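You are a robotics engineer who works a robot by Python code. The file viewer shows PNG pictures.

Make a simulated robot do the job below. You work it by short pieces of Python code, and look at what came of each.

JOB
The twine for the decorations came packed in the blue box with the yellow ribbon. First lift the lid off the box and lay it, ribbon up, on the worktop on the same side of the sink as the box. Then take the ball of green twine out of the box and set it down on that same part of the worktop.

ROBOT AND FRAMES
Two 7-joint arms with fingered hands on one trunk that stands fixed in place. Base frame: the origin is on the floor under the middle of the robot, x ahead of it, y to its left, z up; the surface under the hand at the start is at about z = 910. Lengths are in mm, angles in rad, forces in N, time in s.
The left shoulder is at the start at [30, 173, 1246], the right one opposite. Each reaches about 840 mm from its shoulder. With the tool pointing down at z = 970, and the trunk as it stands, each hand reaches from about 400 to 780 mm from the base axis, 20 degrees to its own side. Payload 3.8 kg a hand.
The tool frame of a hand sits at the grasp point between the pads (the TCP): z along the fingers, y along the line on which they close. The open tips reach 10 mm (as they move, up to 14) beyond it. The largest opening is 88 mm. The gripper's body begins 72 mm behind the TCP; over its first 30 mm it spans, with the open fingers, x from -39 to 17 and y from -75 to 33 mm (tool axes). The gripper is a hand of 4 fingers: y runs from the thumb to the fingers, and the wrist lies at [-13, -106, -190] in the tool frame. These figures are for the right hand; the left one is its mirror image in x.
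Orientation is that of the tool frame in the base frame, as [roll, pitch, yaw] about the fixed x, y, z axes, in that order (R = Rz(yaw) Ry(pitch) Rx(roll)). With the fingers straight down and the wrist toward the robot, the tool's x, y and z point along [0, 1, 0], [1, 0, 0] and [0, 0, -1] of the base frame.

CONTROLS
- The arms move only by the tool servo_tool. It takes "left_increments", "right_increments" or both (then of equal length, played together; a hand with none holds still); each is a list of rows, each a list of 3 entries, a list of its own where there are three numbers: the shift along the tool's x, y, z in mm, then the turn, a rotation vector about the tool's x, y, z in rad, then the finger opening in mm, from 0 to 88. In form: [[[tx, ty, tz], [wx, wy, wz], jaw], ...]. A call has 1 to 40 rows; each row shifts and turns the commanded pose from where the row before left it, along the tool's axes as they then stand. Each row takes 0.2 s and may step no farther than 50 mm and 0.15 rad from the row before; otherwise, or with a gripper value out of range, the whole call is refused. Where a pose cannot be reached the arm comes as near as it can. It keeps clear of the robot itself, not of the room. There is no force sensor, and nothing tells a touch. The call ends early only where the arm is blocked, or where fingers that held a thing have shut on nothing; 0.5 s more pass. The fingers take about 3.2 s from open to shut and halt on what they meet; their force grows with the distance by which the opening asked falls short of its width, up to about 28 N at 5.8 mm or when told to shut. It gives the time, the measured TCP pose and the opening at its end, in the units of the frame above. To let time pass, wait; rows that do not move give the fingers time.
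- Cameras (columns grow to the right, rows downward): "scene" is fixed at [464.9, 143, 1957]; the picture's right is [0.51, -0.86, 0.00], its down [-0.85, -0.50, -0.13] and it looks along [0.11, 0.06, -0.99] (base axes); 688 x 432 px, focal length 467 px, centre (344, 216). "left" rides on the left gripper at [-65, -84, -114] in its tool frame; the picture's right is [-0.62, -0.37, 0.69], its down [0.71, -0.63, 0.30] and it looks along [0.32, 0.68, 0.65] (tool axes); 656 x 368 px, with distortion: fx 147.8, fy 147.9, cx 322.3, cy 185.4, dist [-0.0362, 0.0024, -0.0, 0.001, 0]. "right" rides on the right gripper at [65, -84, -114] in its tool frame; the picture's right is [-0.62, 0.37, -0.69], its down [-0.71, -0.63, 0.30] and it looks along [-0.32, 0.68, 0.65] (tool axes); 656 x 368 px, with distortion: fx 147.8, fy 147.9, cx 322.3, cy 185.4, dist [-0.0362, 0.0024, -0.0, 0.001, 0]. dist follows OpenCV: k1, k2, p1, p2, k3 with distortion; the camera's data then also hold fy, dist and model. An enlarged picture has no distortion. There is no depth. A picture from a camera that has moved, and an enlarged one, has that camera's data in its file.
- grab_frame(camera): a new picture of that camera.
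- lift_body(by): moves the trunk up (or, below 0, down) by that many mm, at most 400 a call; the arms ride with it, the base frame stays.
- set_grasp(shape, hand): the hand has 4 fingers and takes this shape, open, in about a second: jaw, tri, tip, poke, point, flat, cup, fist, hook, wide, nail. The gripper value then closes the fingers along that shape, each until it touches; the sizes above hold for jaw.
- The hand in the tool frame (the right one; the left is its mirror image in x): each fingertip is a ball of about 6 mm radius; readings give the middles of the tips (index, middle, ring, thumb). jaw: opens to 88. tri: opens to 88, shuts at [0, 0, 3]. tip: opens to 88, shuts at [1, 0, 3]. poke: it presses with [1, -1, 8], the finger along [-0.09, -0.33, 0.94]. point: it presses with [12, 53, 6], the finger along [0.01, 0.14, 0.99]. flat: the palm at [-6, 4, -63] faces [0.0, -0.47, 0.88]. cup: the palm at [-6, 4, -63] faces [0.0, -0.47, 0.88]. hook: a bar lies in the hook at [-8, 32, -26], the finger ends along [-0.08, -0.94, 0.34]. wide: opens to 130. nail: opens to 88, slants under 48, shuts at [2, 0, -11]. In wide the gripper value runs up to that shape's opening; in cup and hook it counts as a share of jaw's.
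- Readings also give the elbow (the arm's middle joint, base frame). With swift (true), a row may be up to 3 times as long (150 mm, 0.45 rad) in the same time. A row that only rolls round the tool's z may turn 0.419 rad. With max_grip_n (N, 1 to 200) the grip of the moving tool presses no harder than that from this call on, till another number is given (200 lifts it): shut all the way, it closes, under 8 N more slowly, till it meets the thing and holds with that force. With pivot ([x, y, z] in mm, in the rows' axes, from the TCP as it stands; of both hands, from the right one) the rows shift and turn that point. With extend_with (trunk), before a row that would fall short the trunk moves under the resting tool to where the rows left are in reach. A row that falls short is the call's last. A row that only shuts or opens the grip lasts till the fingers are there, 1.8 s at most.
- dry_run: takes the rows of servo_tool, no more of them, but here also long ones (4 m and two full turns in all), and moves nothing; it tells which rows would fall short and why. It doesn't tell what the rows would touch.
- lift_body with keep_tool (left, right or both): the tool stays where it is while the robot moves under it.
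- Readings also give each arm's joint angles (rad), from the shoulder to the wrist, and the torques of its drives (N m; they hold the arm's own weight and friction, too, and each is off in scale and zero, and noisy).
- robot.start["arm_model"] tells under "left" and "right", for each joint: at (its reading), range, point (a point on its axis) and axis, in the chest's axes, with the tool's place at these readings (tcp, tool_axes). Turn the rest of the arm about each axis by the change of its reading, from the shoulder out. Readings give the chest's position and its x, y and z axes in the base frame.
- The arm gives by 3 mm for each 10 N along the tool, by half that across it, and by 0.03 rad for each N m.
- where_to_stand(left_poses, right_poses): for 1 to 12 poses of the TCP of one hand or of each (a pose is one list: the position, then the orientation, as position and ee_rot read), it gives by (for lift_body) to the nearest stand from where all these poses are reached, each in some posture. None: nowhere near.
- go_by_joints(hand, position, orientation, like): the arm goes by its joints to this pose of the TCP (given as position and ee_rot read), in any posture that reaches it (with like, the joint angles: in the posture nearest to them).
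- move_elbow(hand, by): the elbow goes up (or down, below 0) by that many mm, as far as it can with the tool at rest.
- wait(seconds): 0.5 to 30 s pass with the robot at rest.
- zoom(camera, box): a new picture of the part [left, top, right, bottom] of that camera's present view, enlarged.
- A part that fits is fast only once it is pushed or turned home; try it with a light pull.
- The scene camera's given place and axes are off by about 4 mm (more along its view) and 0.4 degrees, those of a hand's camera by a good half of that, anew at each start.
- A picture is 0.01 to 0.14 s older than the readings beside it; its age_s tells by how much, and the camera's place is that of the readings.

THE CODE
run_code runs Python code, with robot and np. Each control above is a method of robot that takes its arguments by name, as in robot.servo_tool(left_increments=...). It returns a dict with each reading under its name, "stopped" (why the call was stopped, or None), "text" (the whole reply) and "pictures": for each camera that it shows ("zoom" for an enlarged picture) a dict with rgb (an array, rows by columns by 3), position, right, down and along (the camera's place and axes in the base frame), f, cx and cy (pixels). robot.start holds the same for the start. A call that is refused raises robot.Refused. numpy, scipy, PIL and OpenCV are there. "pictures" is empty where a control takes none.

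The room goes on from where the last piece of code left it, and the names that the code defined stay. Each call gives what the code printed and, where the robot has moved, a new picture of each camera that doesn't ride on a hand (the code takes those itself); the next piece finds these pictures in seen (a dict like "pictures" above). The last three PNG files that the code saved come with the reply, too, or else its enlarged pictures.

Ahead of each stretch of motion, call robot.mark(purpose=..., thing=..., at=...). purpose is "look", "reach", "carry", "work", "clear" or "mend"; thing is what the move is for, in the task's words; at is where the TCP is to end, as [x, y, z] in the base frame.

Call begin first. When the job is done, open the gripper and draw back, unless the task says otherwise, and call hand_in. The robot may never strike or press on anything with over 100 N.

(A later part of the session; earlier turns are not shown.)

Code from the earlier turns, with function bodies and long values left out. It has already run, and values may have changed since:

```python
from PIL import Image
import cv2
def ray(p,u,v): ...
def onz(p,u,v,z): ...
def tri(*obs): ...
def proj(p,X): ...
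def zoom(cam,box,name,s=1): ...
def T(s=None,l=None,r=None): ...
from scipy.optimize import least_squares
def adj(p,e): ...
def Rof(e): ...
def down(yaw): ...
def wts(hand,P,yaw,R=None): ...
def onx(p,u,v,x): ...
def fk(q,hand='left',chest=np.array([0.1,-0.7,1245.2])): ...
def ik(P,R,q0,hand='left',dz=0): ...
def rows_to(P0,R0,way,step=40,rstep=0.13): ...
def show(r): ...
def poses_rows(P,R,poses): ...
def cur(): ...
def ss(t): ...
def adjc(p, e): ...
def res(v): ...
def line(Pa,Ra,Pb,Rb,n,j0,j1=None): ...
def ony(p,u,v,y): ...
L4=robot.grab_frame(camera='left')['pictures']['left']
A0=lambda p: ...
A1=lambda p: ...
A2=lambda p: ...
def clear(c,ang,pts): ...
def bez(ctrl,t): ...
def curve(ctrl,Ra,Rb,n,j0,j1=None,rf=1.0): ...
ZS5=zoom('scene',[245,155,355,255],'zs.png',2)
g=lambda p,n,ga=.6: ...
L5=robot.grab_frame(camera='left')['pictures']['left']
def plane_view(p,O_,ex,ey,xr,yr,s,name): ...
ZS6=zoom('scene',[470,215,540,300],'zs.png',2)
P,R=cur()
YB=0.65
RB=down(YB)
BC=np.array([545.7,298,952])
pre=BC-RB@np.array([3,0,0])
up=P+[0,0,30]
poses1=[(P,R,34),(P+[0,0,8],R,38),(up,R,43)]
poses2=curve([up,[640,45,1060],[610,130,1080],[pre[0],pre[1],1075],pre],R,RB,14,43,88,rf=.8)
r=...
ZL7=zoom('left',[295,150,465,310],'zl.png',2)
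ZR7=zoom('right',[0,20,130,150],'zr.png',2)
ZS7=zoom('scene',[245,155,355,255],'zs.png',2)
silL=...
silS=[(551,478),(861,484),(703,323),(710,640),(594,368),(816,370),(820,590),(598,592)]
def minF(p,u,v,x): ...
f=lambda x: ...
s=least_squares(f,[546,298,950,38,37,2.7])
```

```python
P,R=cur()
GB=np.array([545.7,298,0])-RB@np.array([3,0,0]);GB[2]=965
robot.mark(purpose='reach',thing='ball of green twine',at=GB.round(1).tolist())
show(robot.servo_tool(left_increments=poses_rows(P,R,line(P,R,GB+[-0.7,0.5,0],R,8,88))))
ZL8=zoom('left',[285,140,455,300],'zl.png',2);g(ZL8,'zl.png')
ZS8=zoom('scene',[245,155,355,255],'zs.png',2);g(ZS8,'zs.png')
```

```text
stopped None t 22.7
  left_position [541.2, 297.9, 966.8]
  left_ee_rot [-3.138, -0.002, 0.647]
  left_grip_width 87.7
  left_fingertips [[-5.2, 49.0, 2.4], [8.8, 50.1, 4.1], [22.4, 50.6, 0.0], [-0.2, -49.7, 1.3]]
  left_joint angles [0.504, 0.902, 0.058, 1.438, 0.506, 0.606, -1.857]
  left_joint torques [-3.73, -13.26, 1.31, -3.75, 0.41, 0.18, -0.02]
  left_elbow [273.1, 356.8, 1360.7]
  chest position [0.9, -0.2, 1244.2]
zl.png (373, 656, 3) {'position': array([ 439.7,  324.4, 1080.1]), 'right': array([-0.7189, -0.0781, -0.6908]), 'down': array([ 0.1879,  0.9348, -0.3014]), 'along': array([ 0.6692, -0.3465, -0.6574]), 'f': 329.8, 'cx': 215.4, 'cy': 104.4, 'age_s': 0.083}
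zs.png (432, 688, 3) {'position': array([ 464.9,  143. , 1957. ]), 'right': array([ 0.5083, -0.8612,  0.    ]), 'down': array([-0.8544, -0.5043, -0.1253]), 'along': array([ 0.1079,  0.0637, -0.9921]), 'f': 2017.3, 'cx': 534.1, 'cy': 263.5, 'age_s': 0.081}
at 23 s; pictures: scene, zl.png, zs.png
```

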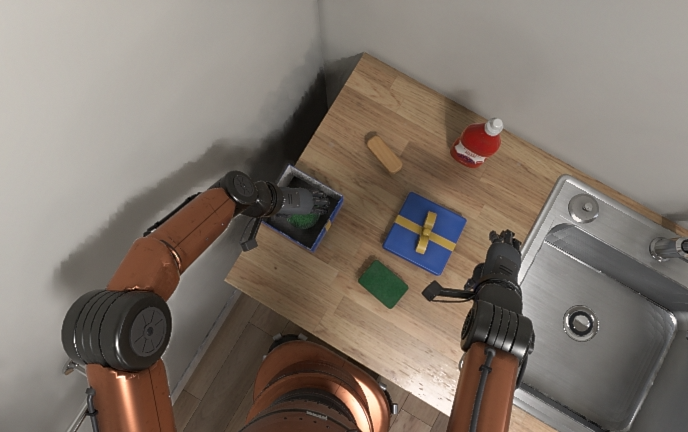

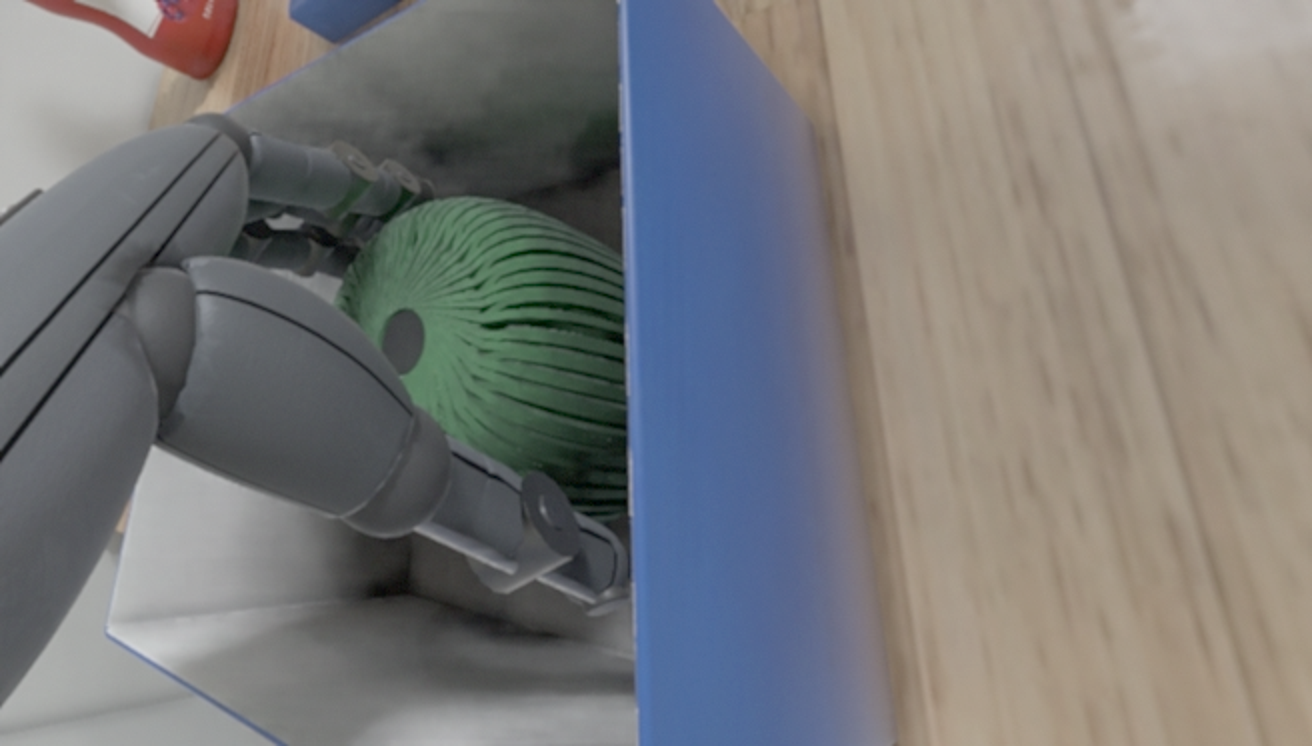

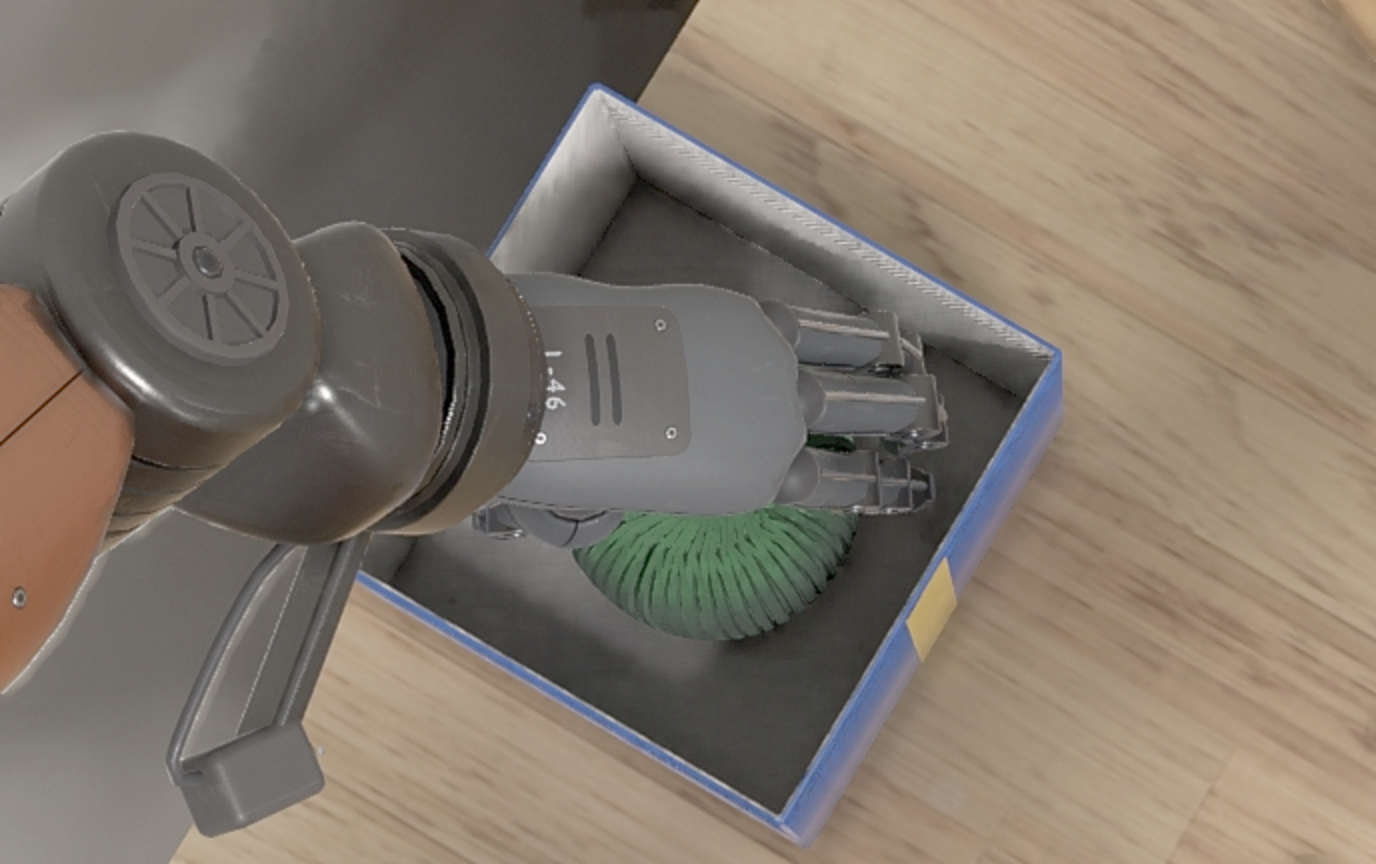

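```python
P,R=cur()
rows=[[(R.T@np.array([1.3,-1.2,-1.5])).tolist(),[0,0,0],84],[[0,0,0],[0,0,0],0]]
show(robot.servo_tool(left_increments=rows,max_grip_n=14))
ZL9=zoom('left',[285,140,455,300],'zl.png',2);g(ZL9,'zl.png')
ZS9=zoom('scene',[245,155,355,255],'zs.png',2);g(ZS9,'zs.png')
```

```text
stopped None t 24.6
  left_position [543.2, 295.9, 965.4]
  left_ee_rot [-3.138, -0.002, 0.647]
  left_grip_width 64.7
  left_fingertips [[-4.9, 35.2, 2.4], [9.9, 36.6, 2.5], [22.9, 32.8, 0.5], [-1.2, -40.9, 2.2]]
  left_joint angles [0.503, 0.906, 0.056, 1.435, 0.506, 0.606, -1.855]
  left_joint torques [-4.11, -13.34, 1.03, -4.09, 0.35, 0.31, 0.04]
  left_elbow [273.4, 355.9, 1359.9]
  chest position [0.9, -0.1, 1244.2]
zl.png (373, 656, 3) {'position': array([ 441.5,  321.6, 1079. ]), 'right': array([-0.7187, -0.0772, -0.691 ]), 'down': array([ 0.1889,  0.9347, -0.3009]), 'along': array([ 0.6692, -0.3469, -0.6573]), 'f': 329.8, 'cx': 215.4, 'cy': 104.4, 'age_s': 0.064}
zs.png (432, 688, 3) {'position': array([ 464.9,  143. , 1957. ]), 'right': array([ 0.5083, -0.8612,  0.    ]), 'down': array([-0.8544, -0.5043, -0.1253]), 'along': array([ 0.1079,  0.0637, -0.9921]), 'f': 2017.3, 'cx': 534.1, 'cy': 263.5, 'age_s': 0.095}
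at 25 s; pictures: scene, zl.png, zs.png
```

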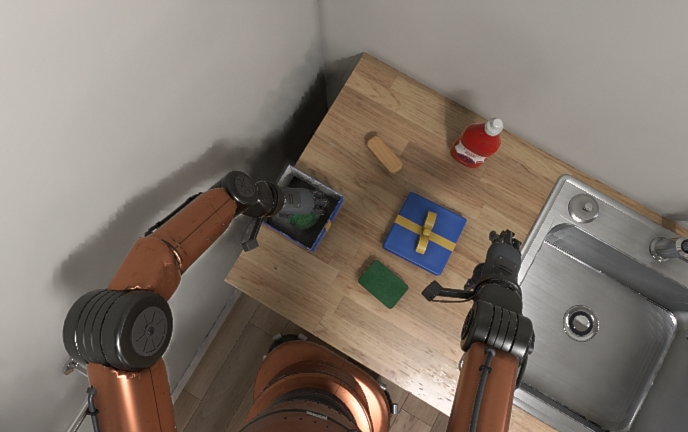

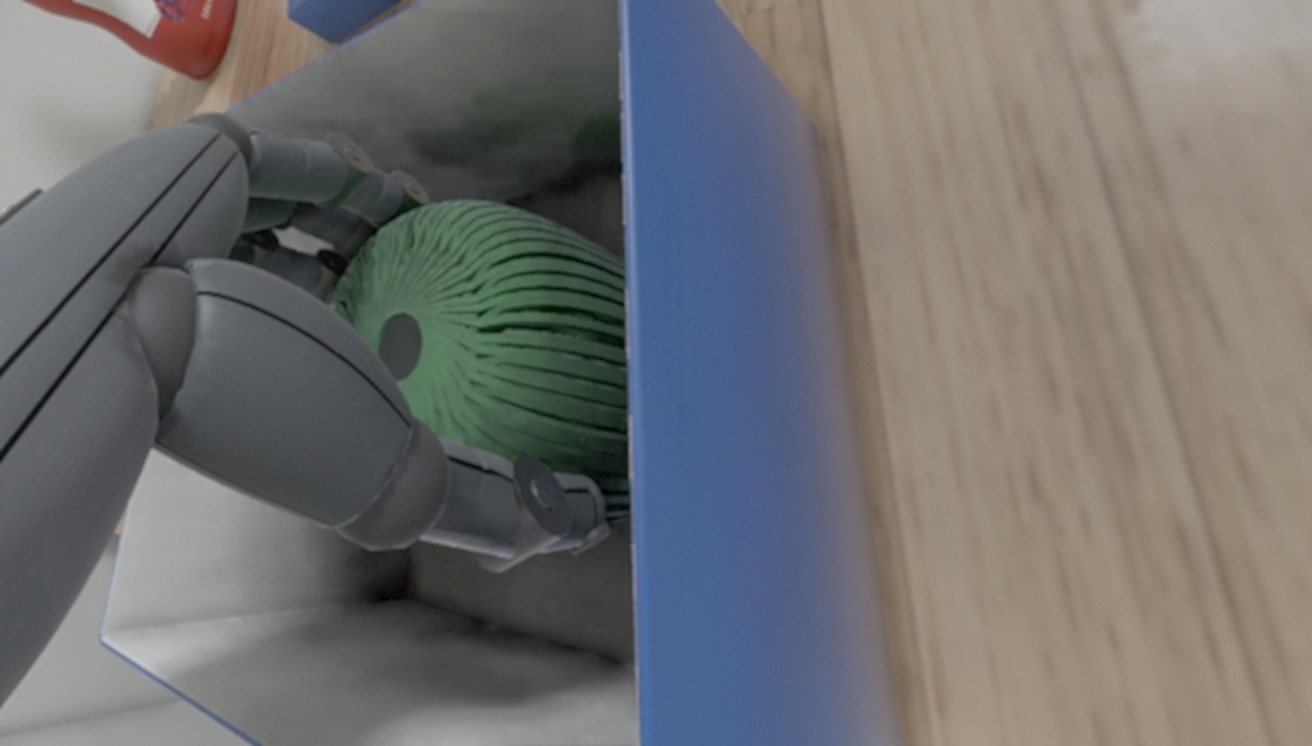

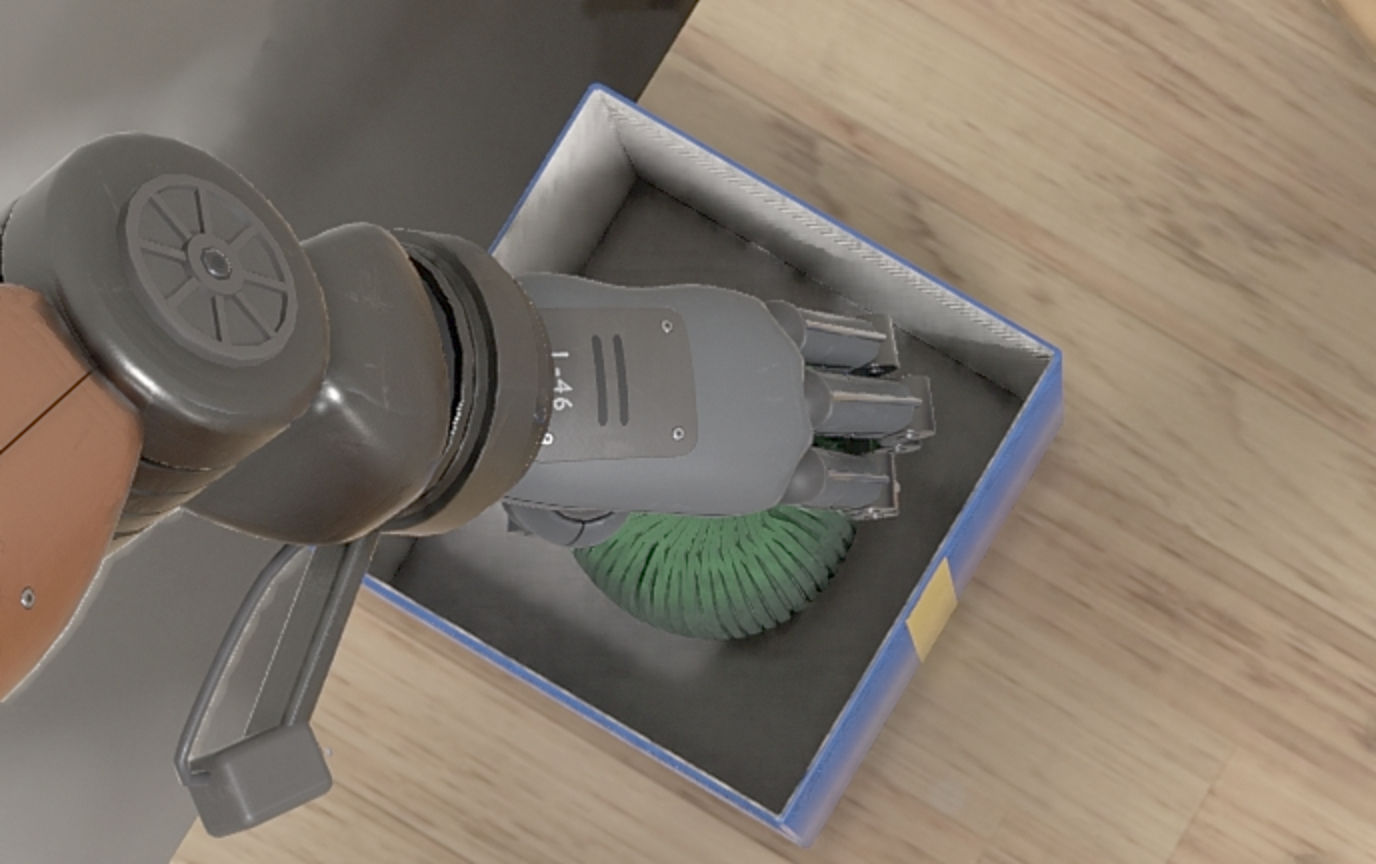

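```python
robot.mark(purpose='carry',thing='ball of green twine',at=[412,188,963])
P,R=cur()
show(robot.servo_tool(left_increments=poses_rows(P,R,line(P,R,P+[0,0,25],R,4,0))))
ZL10=zoom('left',[285,140,455,300],'zl.png',2);g(ZL10,'zl.png')
```

```text
stopped None t 25.7
  left_position [543.8, 297.3, 987.7]
  left_ee_rot [-3.135, -0.002, 0.648]
  left_grip_width 65.0
  left_fingertips [[-4.9, 35.2, 2.4], [9.6, 36.3, 3.8], [22.9, 32.8, 0.5], [0.4, -39.9, 2.6]]
  left_joint angles [0.483, 0.857, 0.047, 1.45, 0.496, 0.63, -1.82]
  left_joint torques [-4.22, -13.46, 1.03, -4.05, 0.35, 0.37, 0.08]
  left_elbow [266.9, 353.6, 1374.4]
  chest position [1.0, -0.1, 1244.2]
zl.png (373, 656, 3) {'position': array([ 442.1,  322.2, 1101.1]), 'right': array([-0.7197, -0.0764, -0.6901]), 'down': array([ 0.1886,  0.9351, -0.3002]), 'along': array([ 0.6681, -0.3462, -0.6586]), 'f': 329.8, 'cx': 215.4, 'cy': 104.4, 'age_s': 0.079}
at 26 s; pictures: scene, zl.png
```

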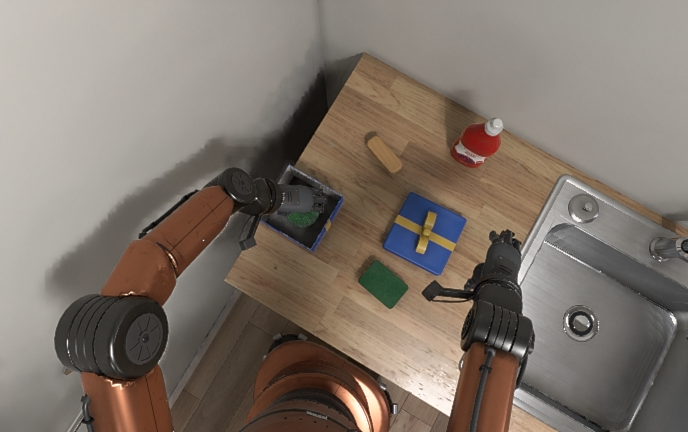

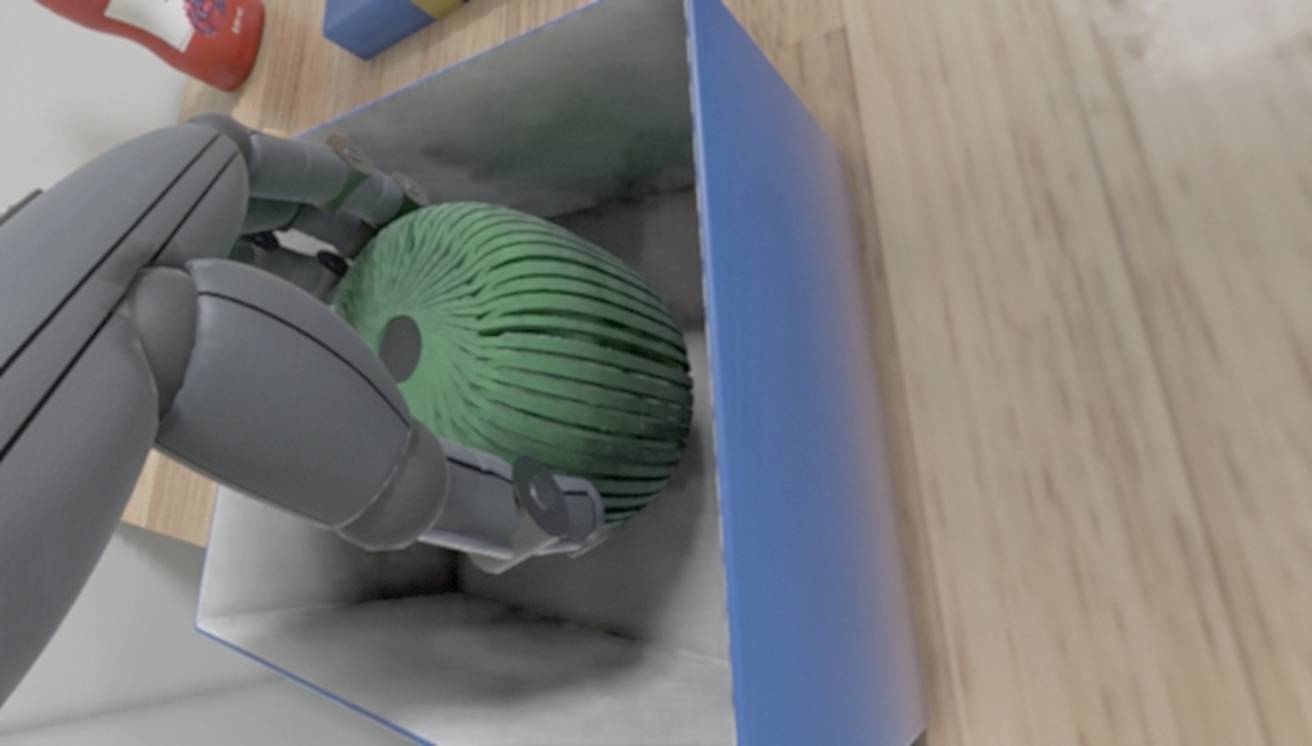

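```python
P,R=cur();D=np.array([410,186,961.5])
pts=[P+(np.array([P[0],P[1],1050])-P)*t for t in np.linspace(0,1,30)]
A=np.array([P[0],P[1],1050]);B=np.array([D[0],D[1],1035])
pts+=[bez([A,A+[0,0,45],A+[0,0,60],(A+B)/2+[0,0,70],B+[0,0,65],B],t) for t in np.linspace(0,1,100)[1:]]
pts+=[B+(D-B)*t for t in np.linspace(0,1,30)[1:]]
pts=np.array(pts);sl=np.r_[0,np.cumsum(np.linalg.norm(np.diff(pts,axis=0),axis=1))]
N=24;poses=[(np.array([np.interp(sl[-1]*ss(k/N),sl,pts[:,i]) for i in range(3)]),R,0) for k in range(1,N+1)]
print([p.round().tolist() for p,_,_ in poses])
for p,_,_ in poses:
    c=p[:2]+[2.5,2];d=abs(c-[546,298]);inside=d.max()<15;outside=np.linalg.norm(np.maximum(d-66,0))>52
    assert inside or outside or p[2]-54>1020,p
rows=poses_rows(P,R,poses);t=robot.dry_run(left_increments=rows)['text'];print(t)
if t.startswith('every row'):
    robot.mark(purpose='carry',thing='ball of green twine',at=[410,186,963])
    show(robot.servo_tool(left_increments=rows))
    ZL11=zoom('left',[285,140,455,300],'zl.png',2);g(ZL11,'zl.png')
    ZS11=zoom('scene',[245,200,405,340],'zs.png',2)
```

```text
[[544.0, 297.0, 990.0], [544.0, 297.0, 995.0], [544.0, 297.0, 1004.0], [544.0, 297.0, 1016.0], [544.0, 297.0, 1030.0], [544.0, 297.0, 1047.0], [544.0, 297.0, 1065.0], [539.0, 294.0, 1085.0], [526.0, 283.0, 1097.0], [509.0, 269.0, 1102.0], [491.0, 254.0, 1103.0], [473.0, 239.0, 1100.0], [456.0, 224.0, 1095.0], [439.0, 210.0, 1087.0], [425.0, 198.0, 1075.0], [414.0, 189.0, 1058.0], [410.0, 186.0, 1039.0], [410.0, 186.0, 1020.0], [410.0, 186.0, 1004.0], [410.0, 186.0, 989.0], [410.0, 186.0, 978.0], [410.0, 186.0, 969.0], [410.0, 186.0, 963.0], [410.0, 186.0, 962.0]]
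every row is in reach
left fingertips at the last pose, as now bent (base frame): [[428.0, 154.0, 961.0], [440.0, 162.0, 960.0], [448.0, 173.0, 964.0], [386.0, 217.0, 961.0]]
stopped None t 30.9
  left_position [411.5, 183.5, 964.0]
  left_ee_rot [-3.137, 0.005, 0.646]
  left_grip_width 65.0
  left_fingertips [[-5.1, 35.3, 2.7], [8.5, 37.5, 3.2], [22.9, 32.8, 0.5], [0.8, -41.7, 3.2]]
  left_joint angles [0.764, 0.757, 0.463, 2.159, 0.384, 0.023, -1.827]
  left_joint torques [-3.1, -10.66, 2.14, -2.06, 0.19, 0.35, 0.01]
  left_elbow [218.1, 395.6, 1392.4]
  chest position [0.2, -0.1, 1245.6]
zl.png (373, 656, 3) {'position': array([ 310.1,  210.7, 1078.3]), 'right': array([-0.7218, -0.0802, -0.6874]), 'down': array([ 0.1874,  0.9335, -0.3058]), 'along': array([ 0.6662, -0.3496, -0.6588]), 'f': 329.8, 'cx': 215.4, 'cy': 104.4, 'age_s': 0.072}
zs.png (432, 688, 3) {'position': array([ 464.9,  143. , 1957. ]), 'right': array([ 0.5083, -0.8612,  0.    ]), 'down': array([-0.8544, -0.5043, -0.1253]), 'along': array([ 0.1079,  0.0637, -0.9921]), 'f': 1440.9, 'cx': 402.6, 'cy': 49.4, 'age_s': 0.07}
at 31 s; pictures: scene, zl.png, zs.png
```

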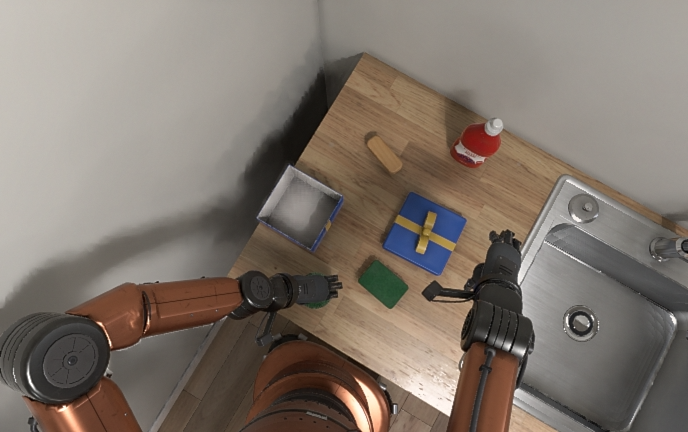

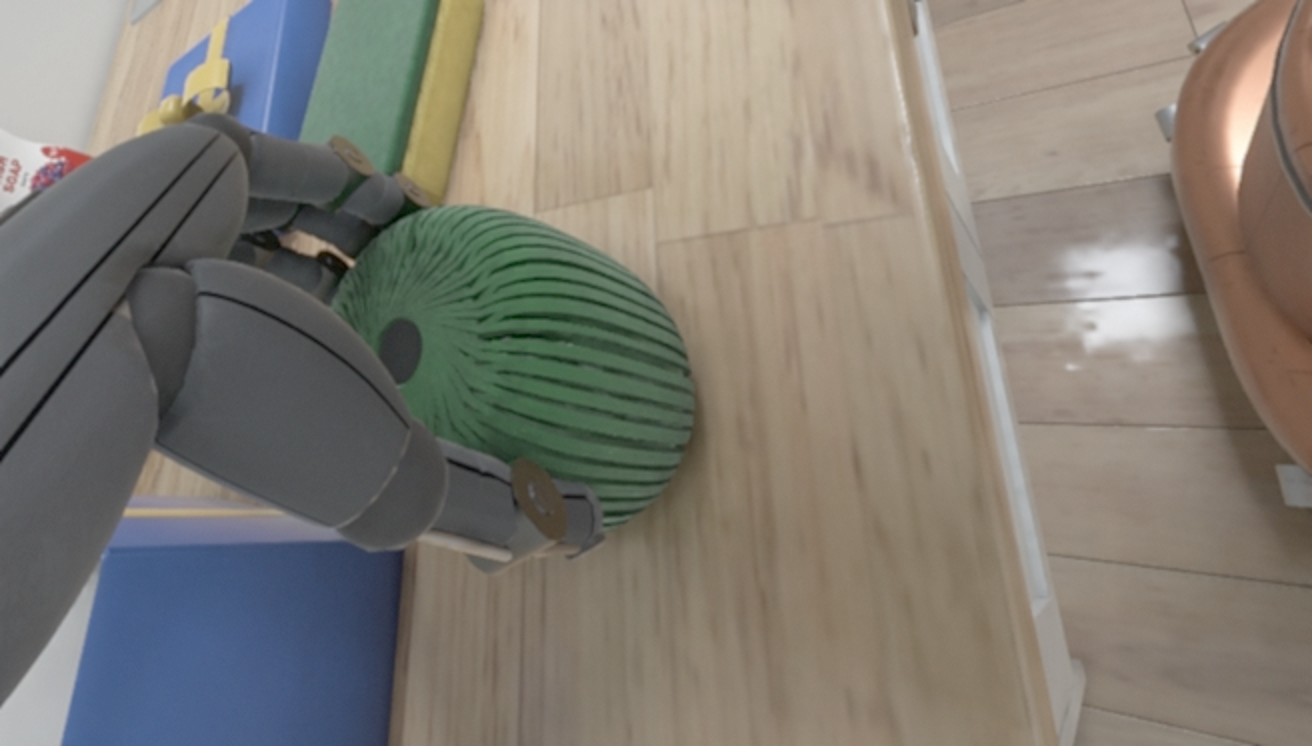

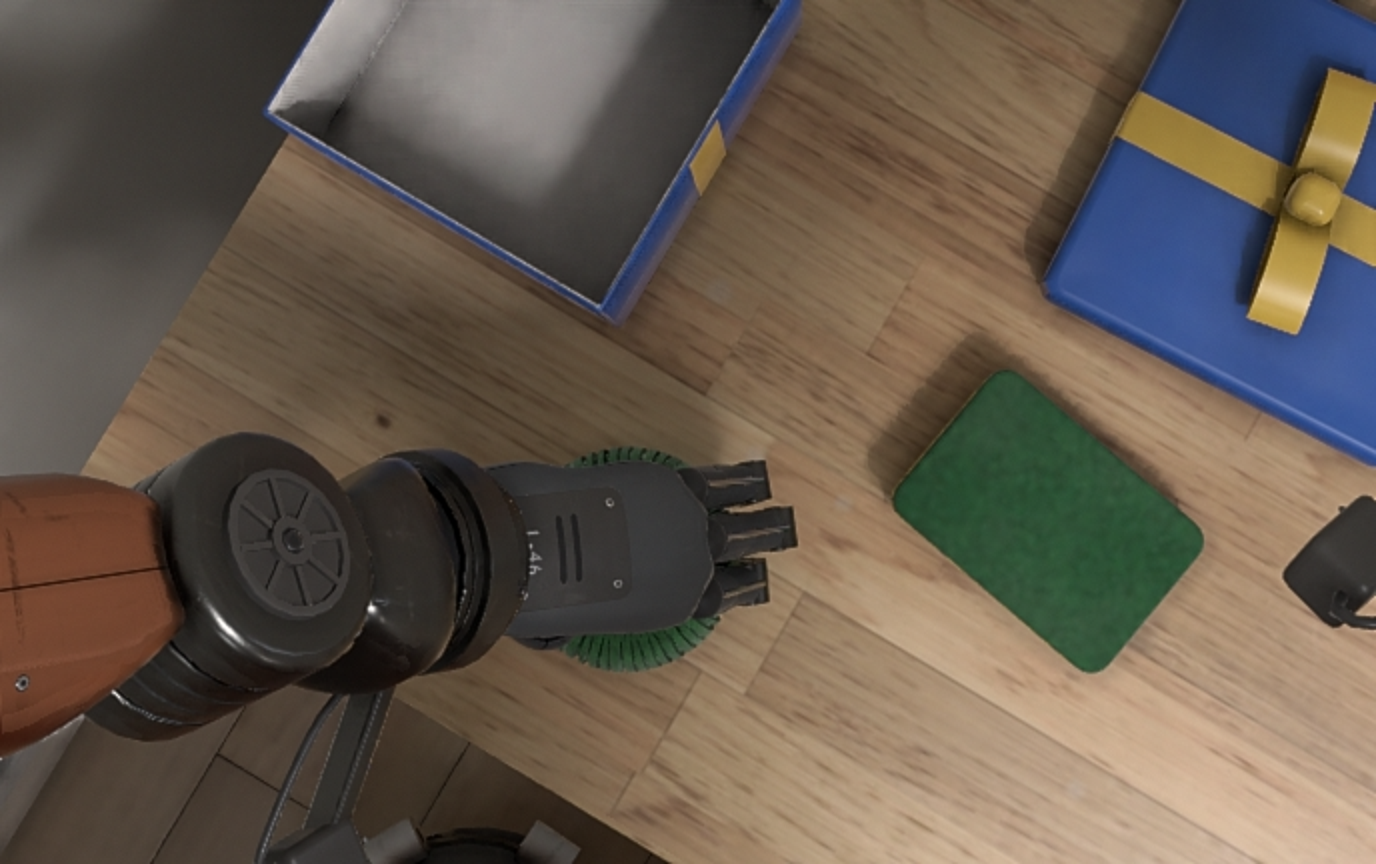

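```python
print('worktop',tri((A1(ZL11),657/2,243/2),(A0(ZS11),700/2,673/2)),tri((A1(ZL11),651/2,188/2),(A0(ZS11),747/2,695/2)))
P,R=cur()
robot.mark(purpose='clear',thing='ball of green twine',at=[425,186,1090])
show(robot.servo_tool(left_increments=[[[0,0,1.5],[0,0,0],0],[[0,0,0],[0,0,0],0],[[0,0,0],[0,0,0],88]]))
ZL12=zoom('left',[285,140,455,300],'zl.png',2);g(ZL12,'zl.png')
```

```text
worktop (array([389.9, 146. , 909.7]), [0.7, 0.7]) (array([391.8, 127.8, 907.7]), [0.9, 0.9])
stopped None t 33.0
  left_position [409.6, 185.5, 963.0]
  left_ee_rot [-3.137, 0.006, 0.648]
  left_grip_width 82.8
  left_fingertips [[-5.2, 50.3, 2.4], [9.7, 50.5, 4.4], [23.0, 50.2, 0.6], [0.2, -50.9, 1.1]]
  left_joint angles [0.77, 0.761, 0.464, 2.161, 0.382, 0.019, -1.833]
  left_joint torques [-3.07, -10.37, 2.03, -1.81, 0.09, 0.25, 0.05]
  left_elbow [216.7, 395.0, 1389.3]
  chest position [0.2, -0.1, 1245.6]
zl.png (373, 656, 3) {'position': array([ 309.7,  210. , 1077.2]), 'right': array([-0.723 , -0.0806, -0.6861]), 'down': array([ 0.1854,  0.9341, -0.3051]), 'along': array([ 0.6654, -0.3477, -0.6604]), 'f': 329.8, 'cx': 215.4, 'cy': 104.4, 'age_s': 0.069}
at 33 s; pictures: scene, zl.png
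```

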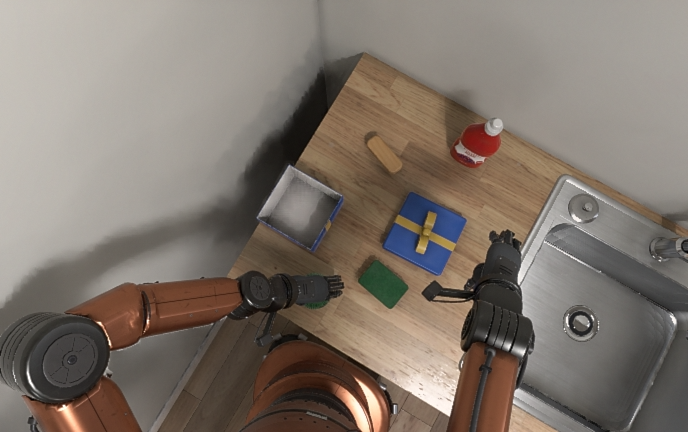

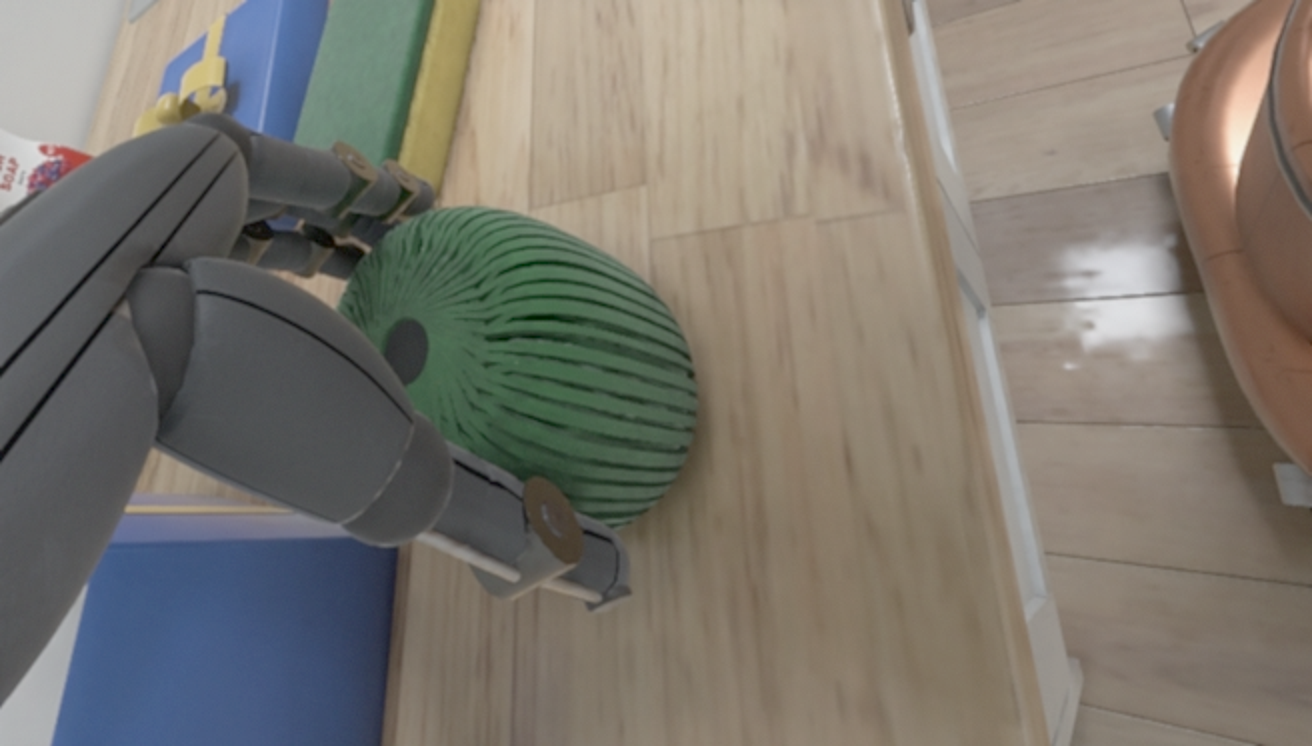

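```python
P,R=cur();U=P+[0,0,140]
robot.mark(purpose='clear',thing='ball of green twine',at=U.round().tolist())
show(robot.servo_tool(left_increments=poses_rows(P,R,line(P,R,U,R,9,88))))
ZL13=zoom('left',[270,100,500,320],'zl.png',2)
ZS13=zoom('scene',[220,95,560,345],'zs.png',2)
import time;time.sleep(2)
ZL14=zoom('left',[270,100,500,320],'zl2.png',2)
```

```text
stopped None t 35.1
  left_position [410.6, 185.9, 1102.4]
  left_ee_rot [-3.137, 0.006, 0.648]
  left_grip_width 82.8
  left_fingertips [[-5.2, 50.3, 2.4], [9.7, 50.5, 4.4], [23.0, 50.2, 0.6], [0.2, -50.9, 1.1]]
  left_joint angles [0.579, 0.326, 0.384, 2.196, 0.405, 0.347, -1.581]
  left_joint torques [-2.89, -9.21, 1.04, -3.77, 0.14, 0.2, 0.07]
  left_elbow [150.3, 333.2, 1504.3]
  chest position [0.1, -0.1, 1245.6]
zl.png (373, 656, 3) {'position': array([ 309. ,  211.2, 1215.3]), 'right': array([-0.7223, -0.0821, -0.6866]), 'down': array([ 0.1853,  0.9337, -0.3064]), 'along': array([ 0.6662, -0.3486, -0.6593]), 'f': 233.1, 'cx': 219.3, 'cy': 143.1, 'age_s': 0.066}
zs.png (432, 688, 3) {'position': array([ 464.9,  143. , 1957. ]), 'right': array([ 0.5083, -0.8612,  0.    ]), 'down': array([-0.8544, -0.5043, -0.1253]), 'along': array([ 0.1079,  0.0637, -0.9921]), 'f': 806.9, 'cx': 264.5, 'cy': 209.1, 'age_s': 0.064}
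zl2.png (373, 656, 3) {'position': array([ 309. ,  211.2, 1215.3]), 'right': array([-0.7223, -0.0821, -0.6866]), 'down': array([ 0.1853,  0.9337, -0.3064]), 'along': array([ 0.6662, -0.3486, -0.6593]), 'f': 233.1, 'cx': 219.3, 'cy': 143.1, 'age_s': 0.066}
at 35 s; pictures: scene, zl.png, zs.png, zl2.png
```

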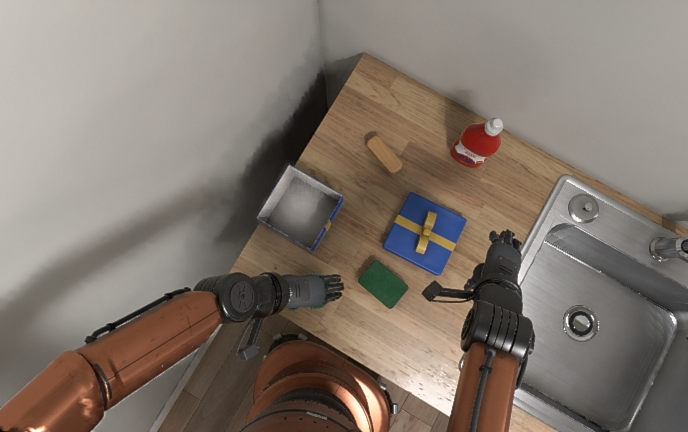

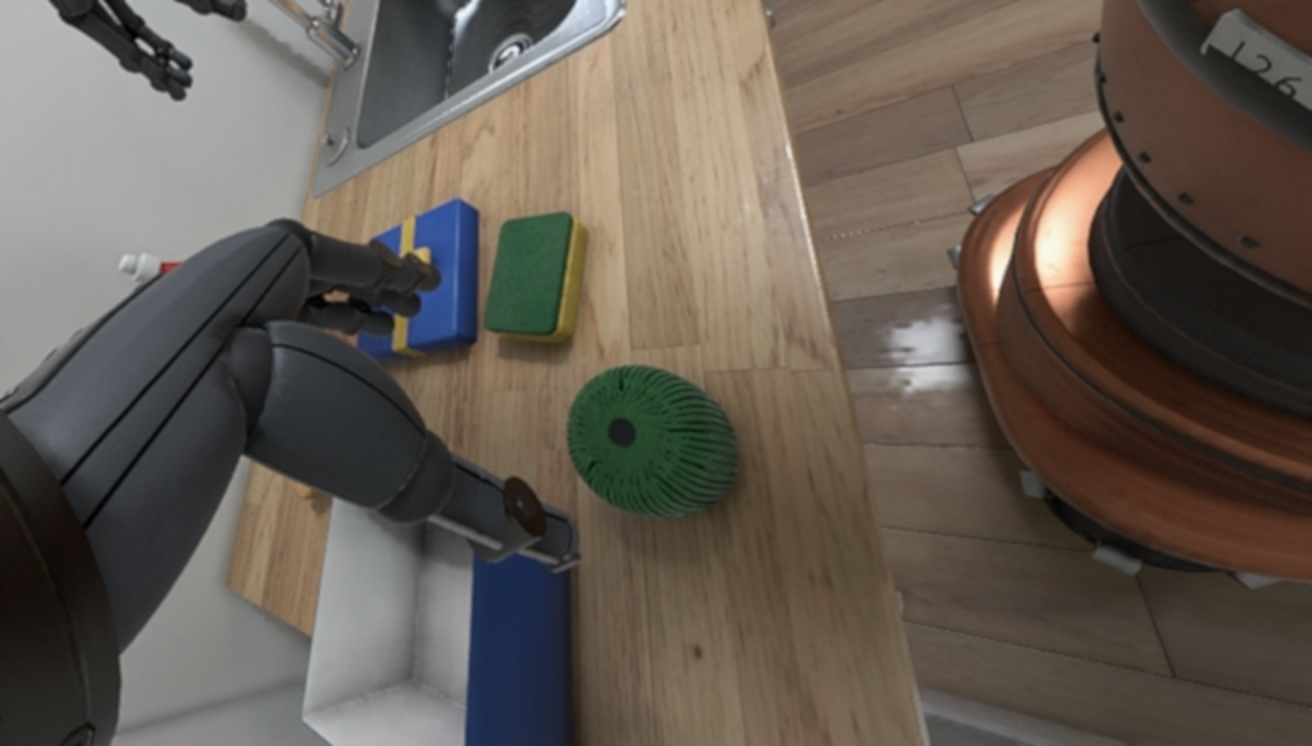

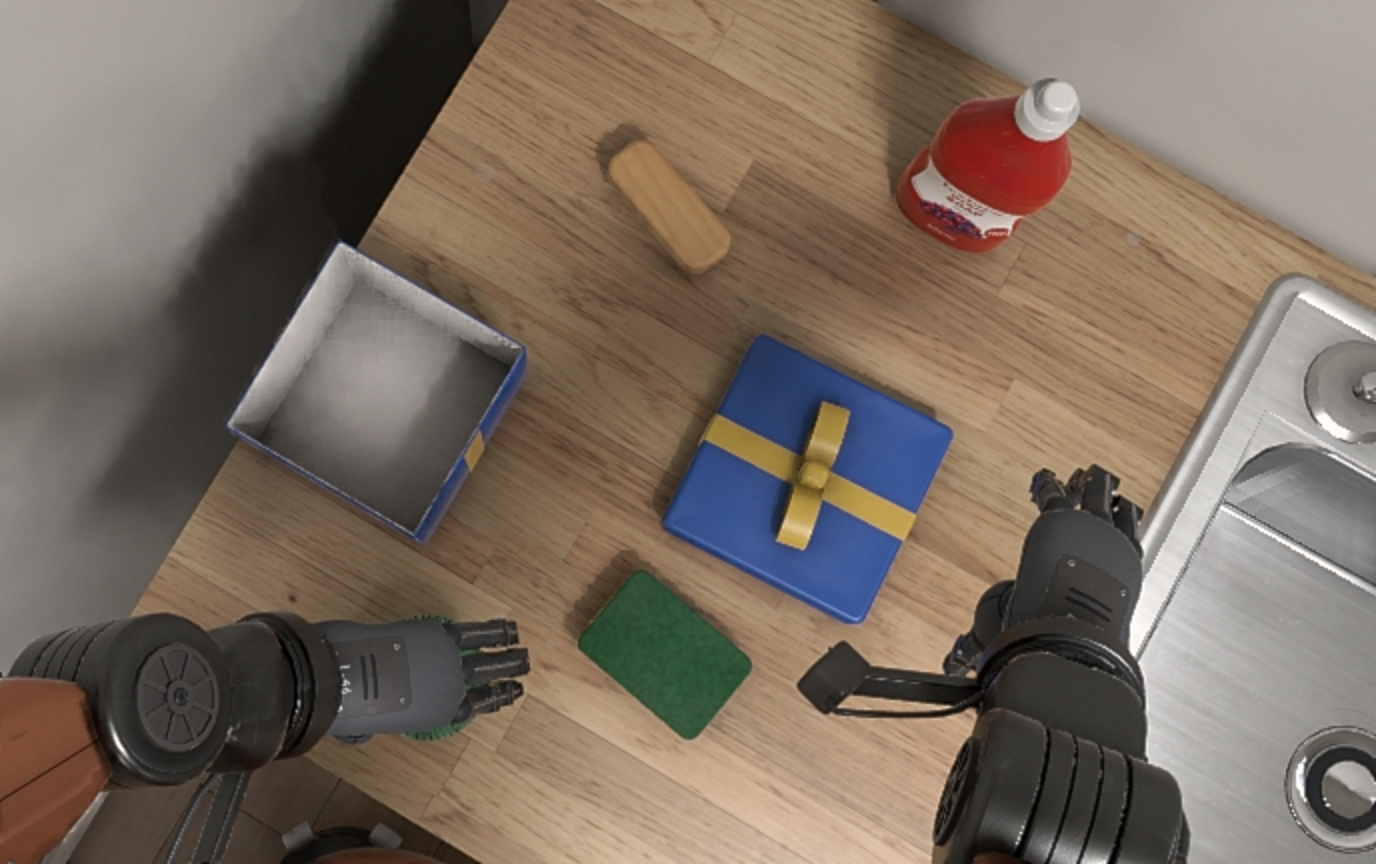

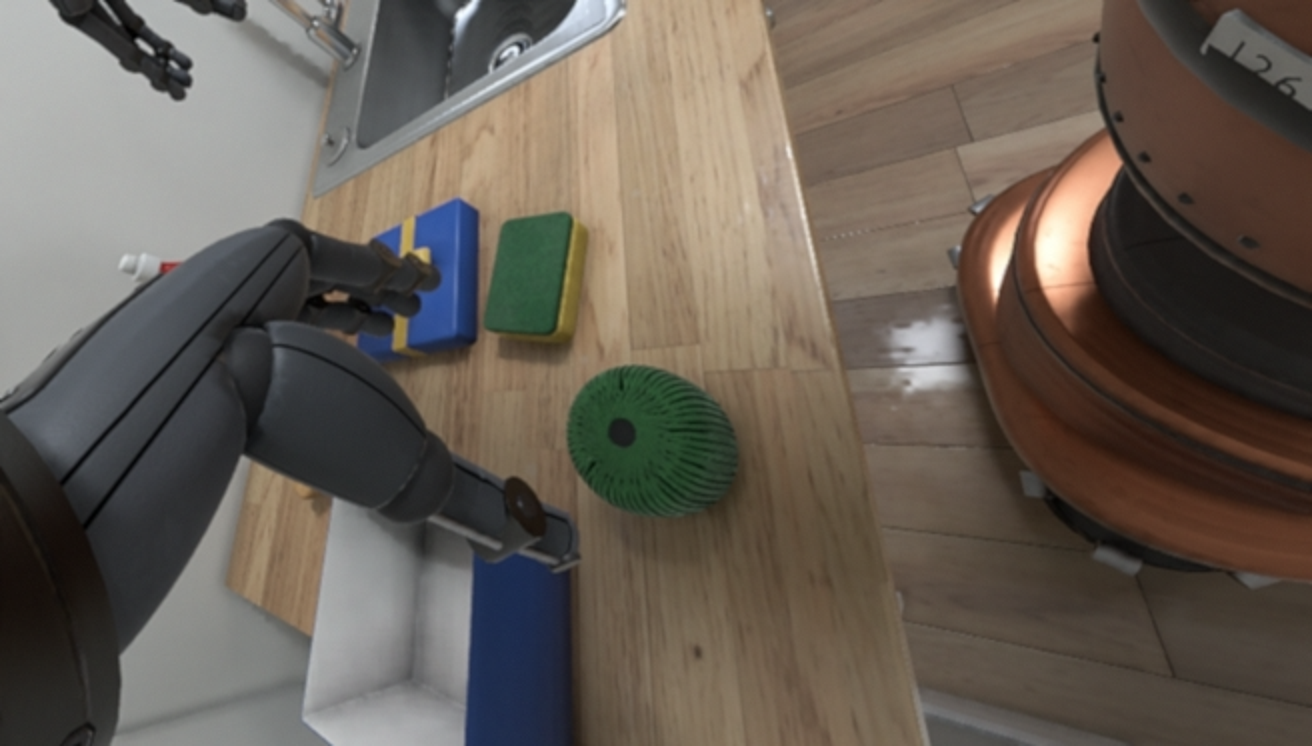

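Request:
hand_in()

```text
Handed in.
```

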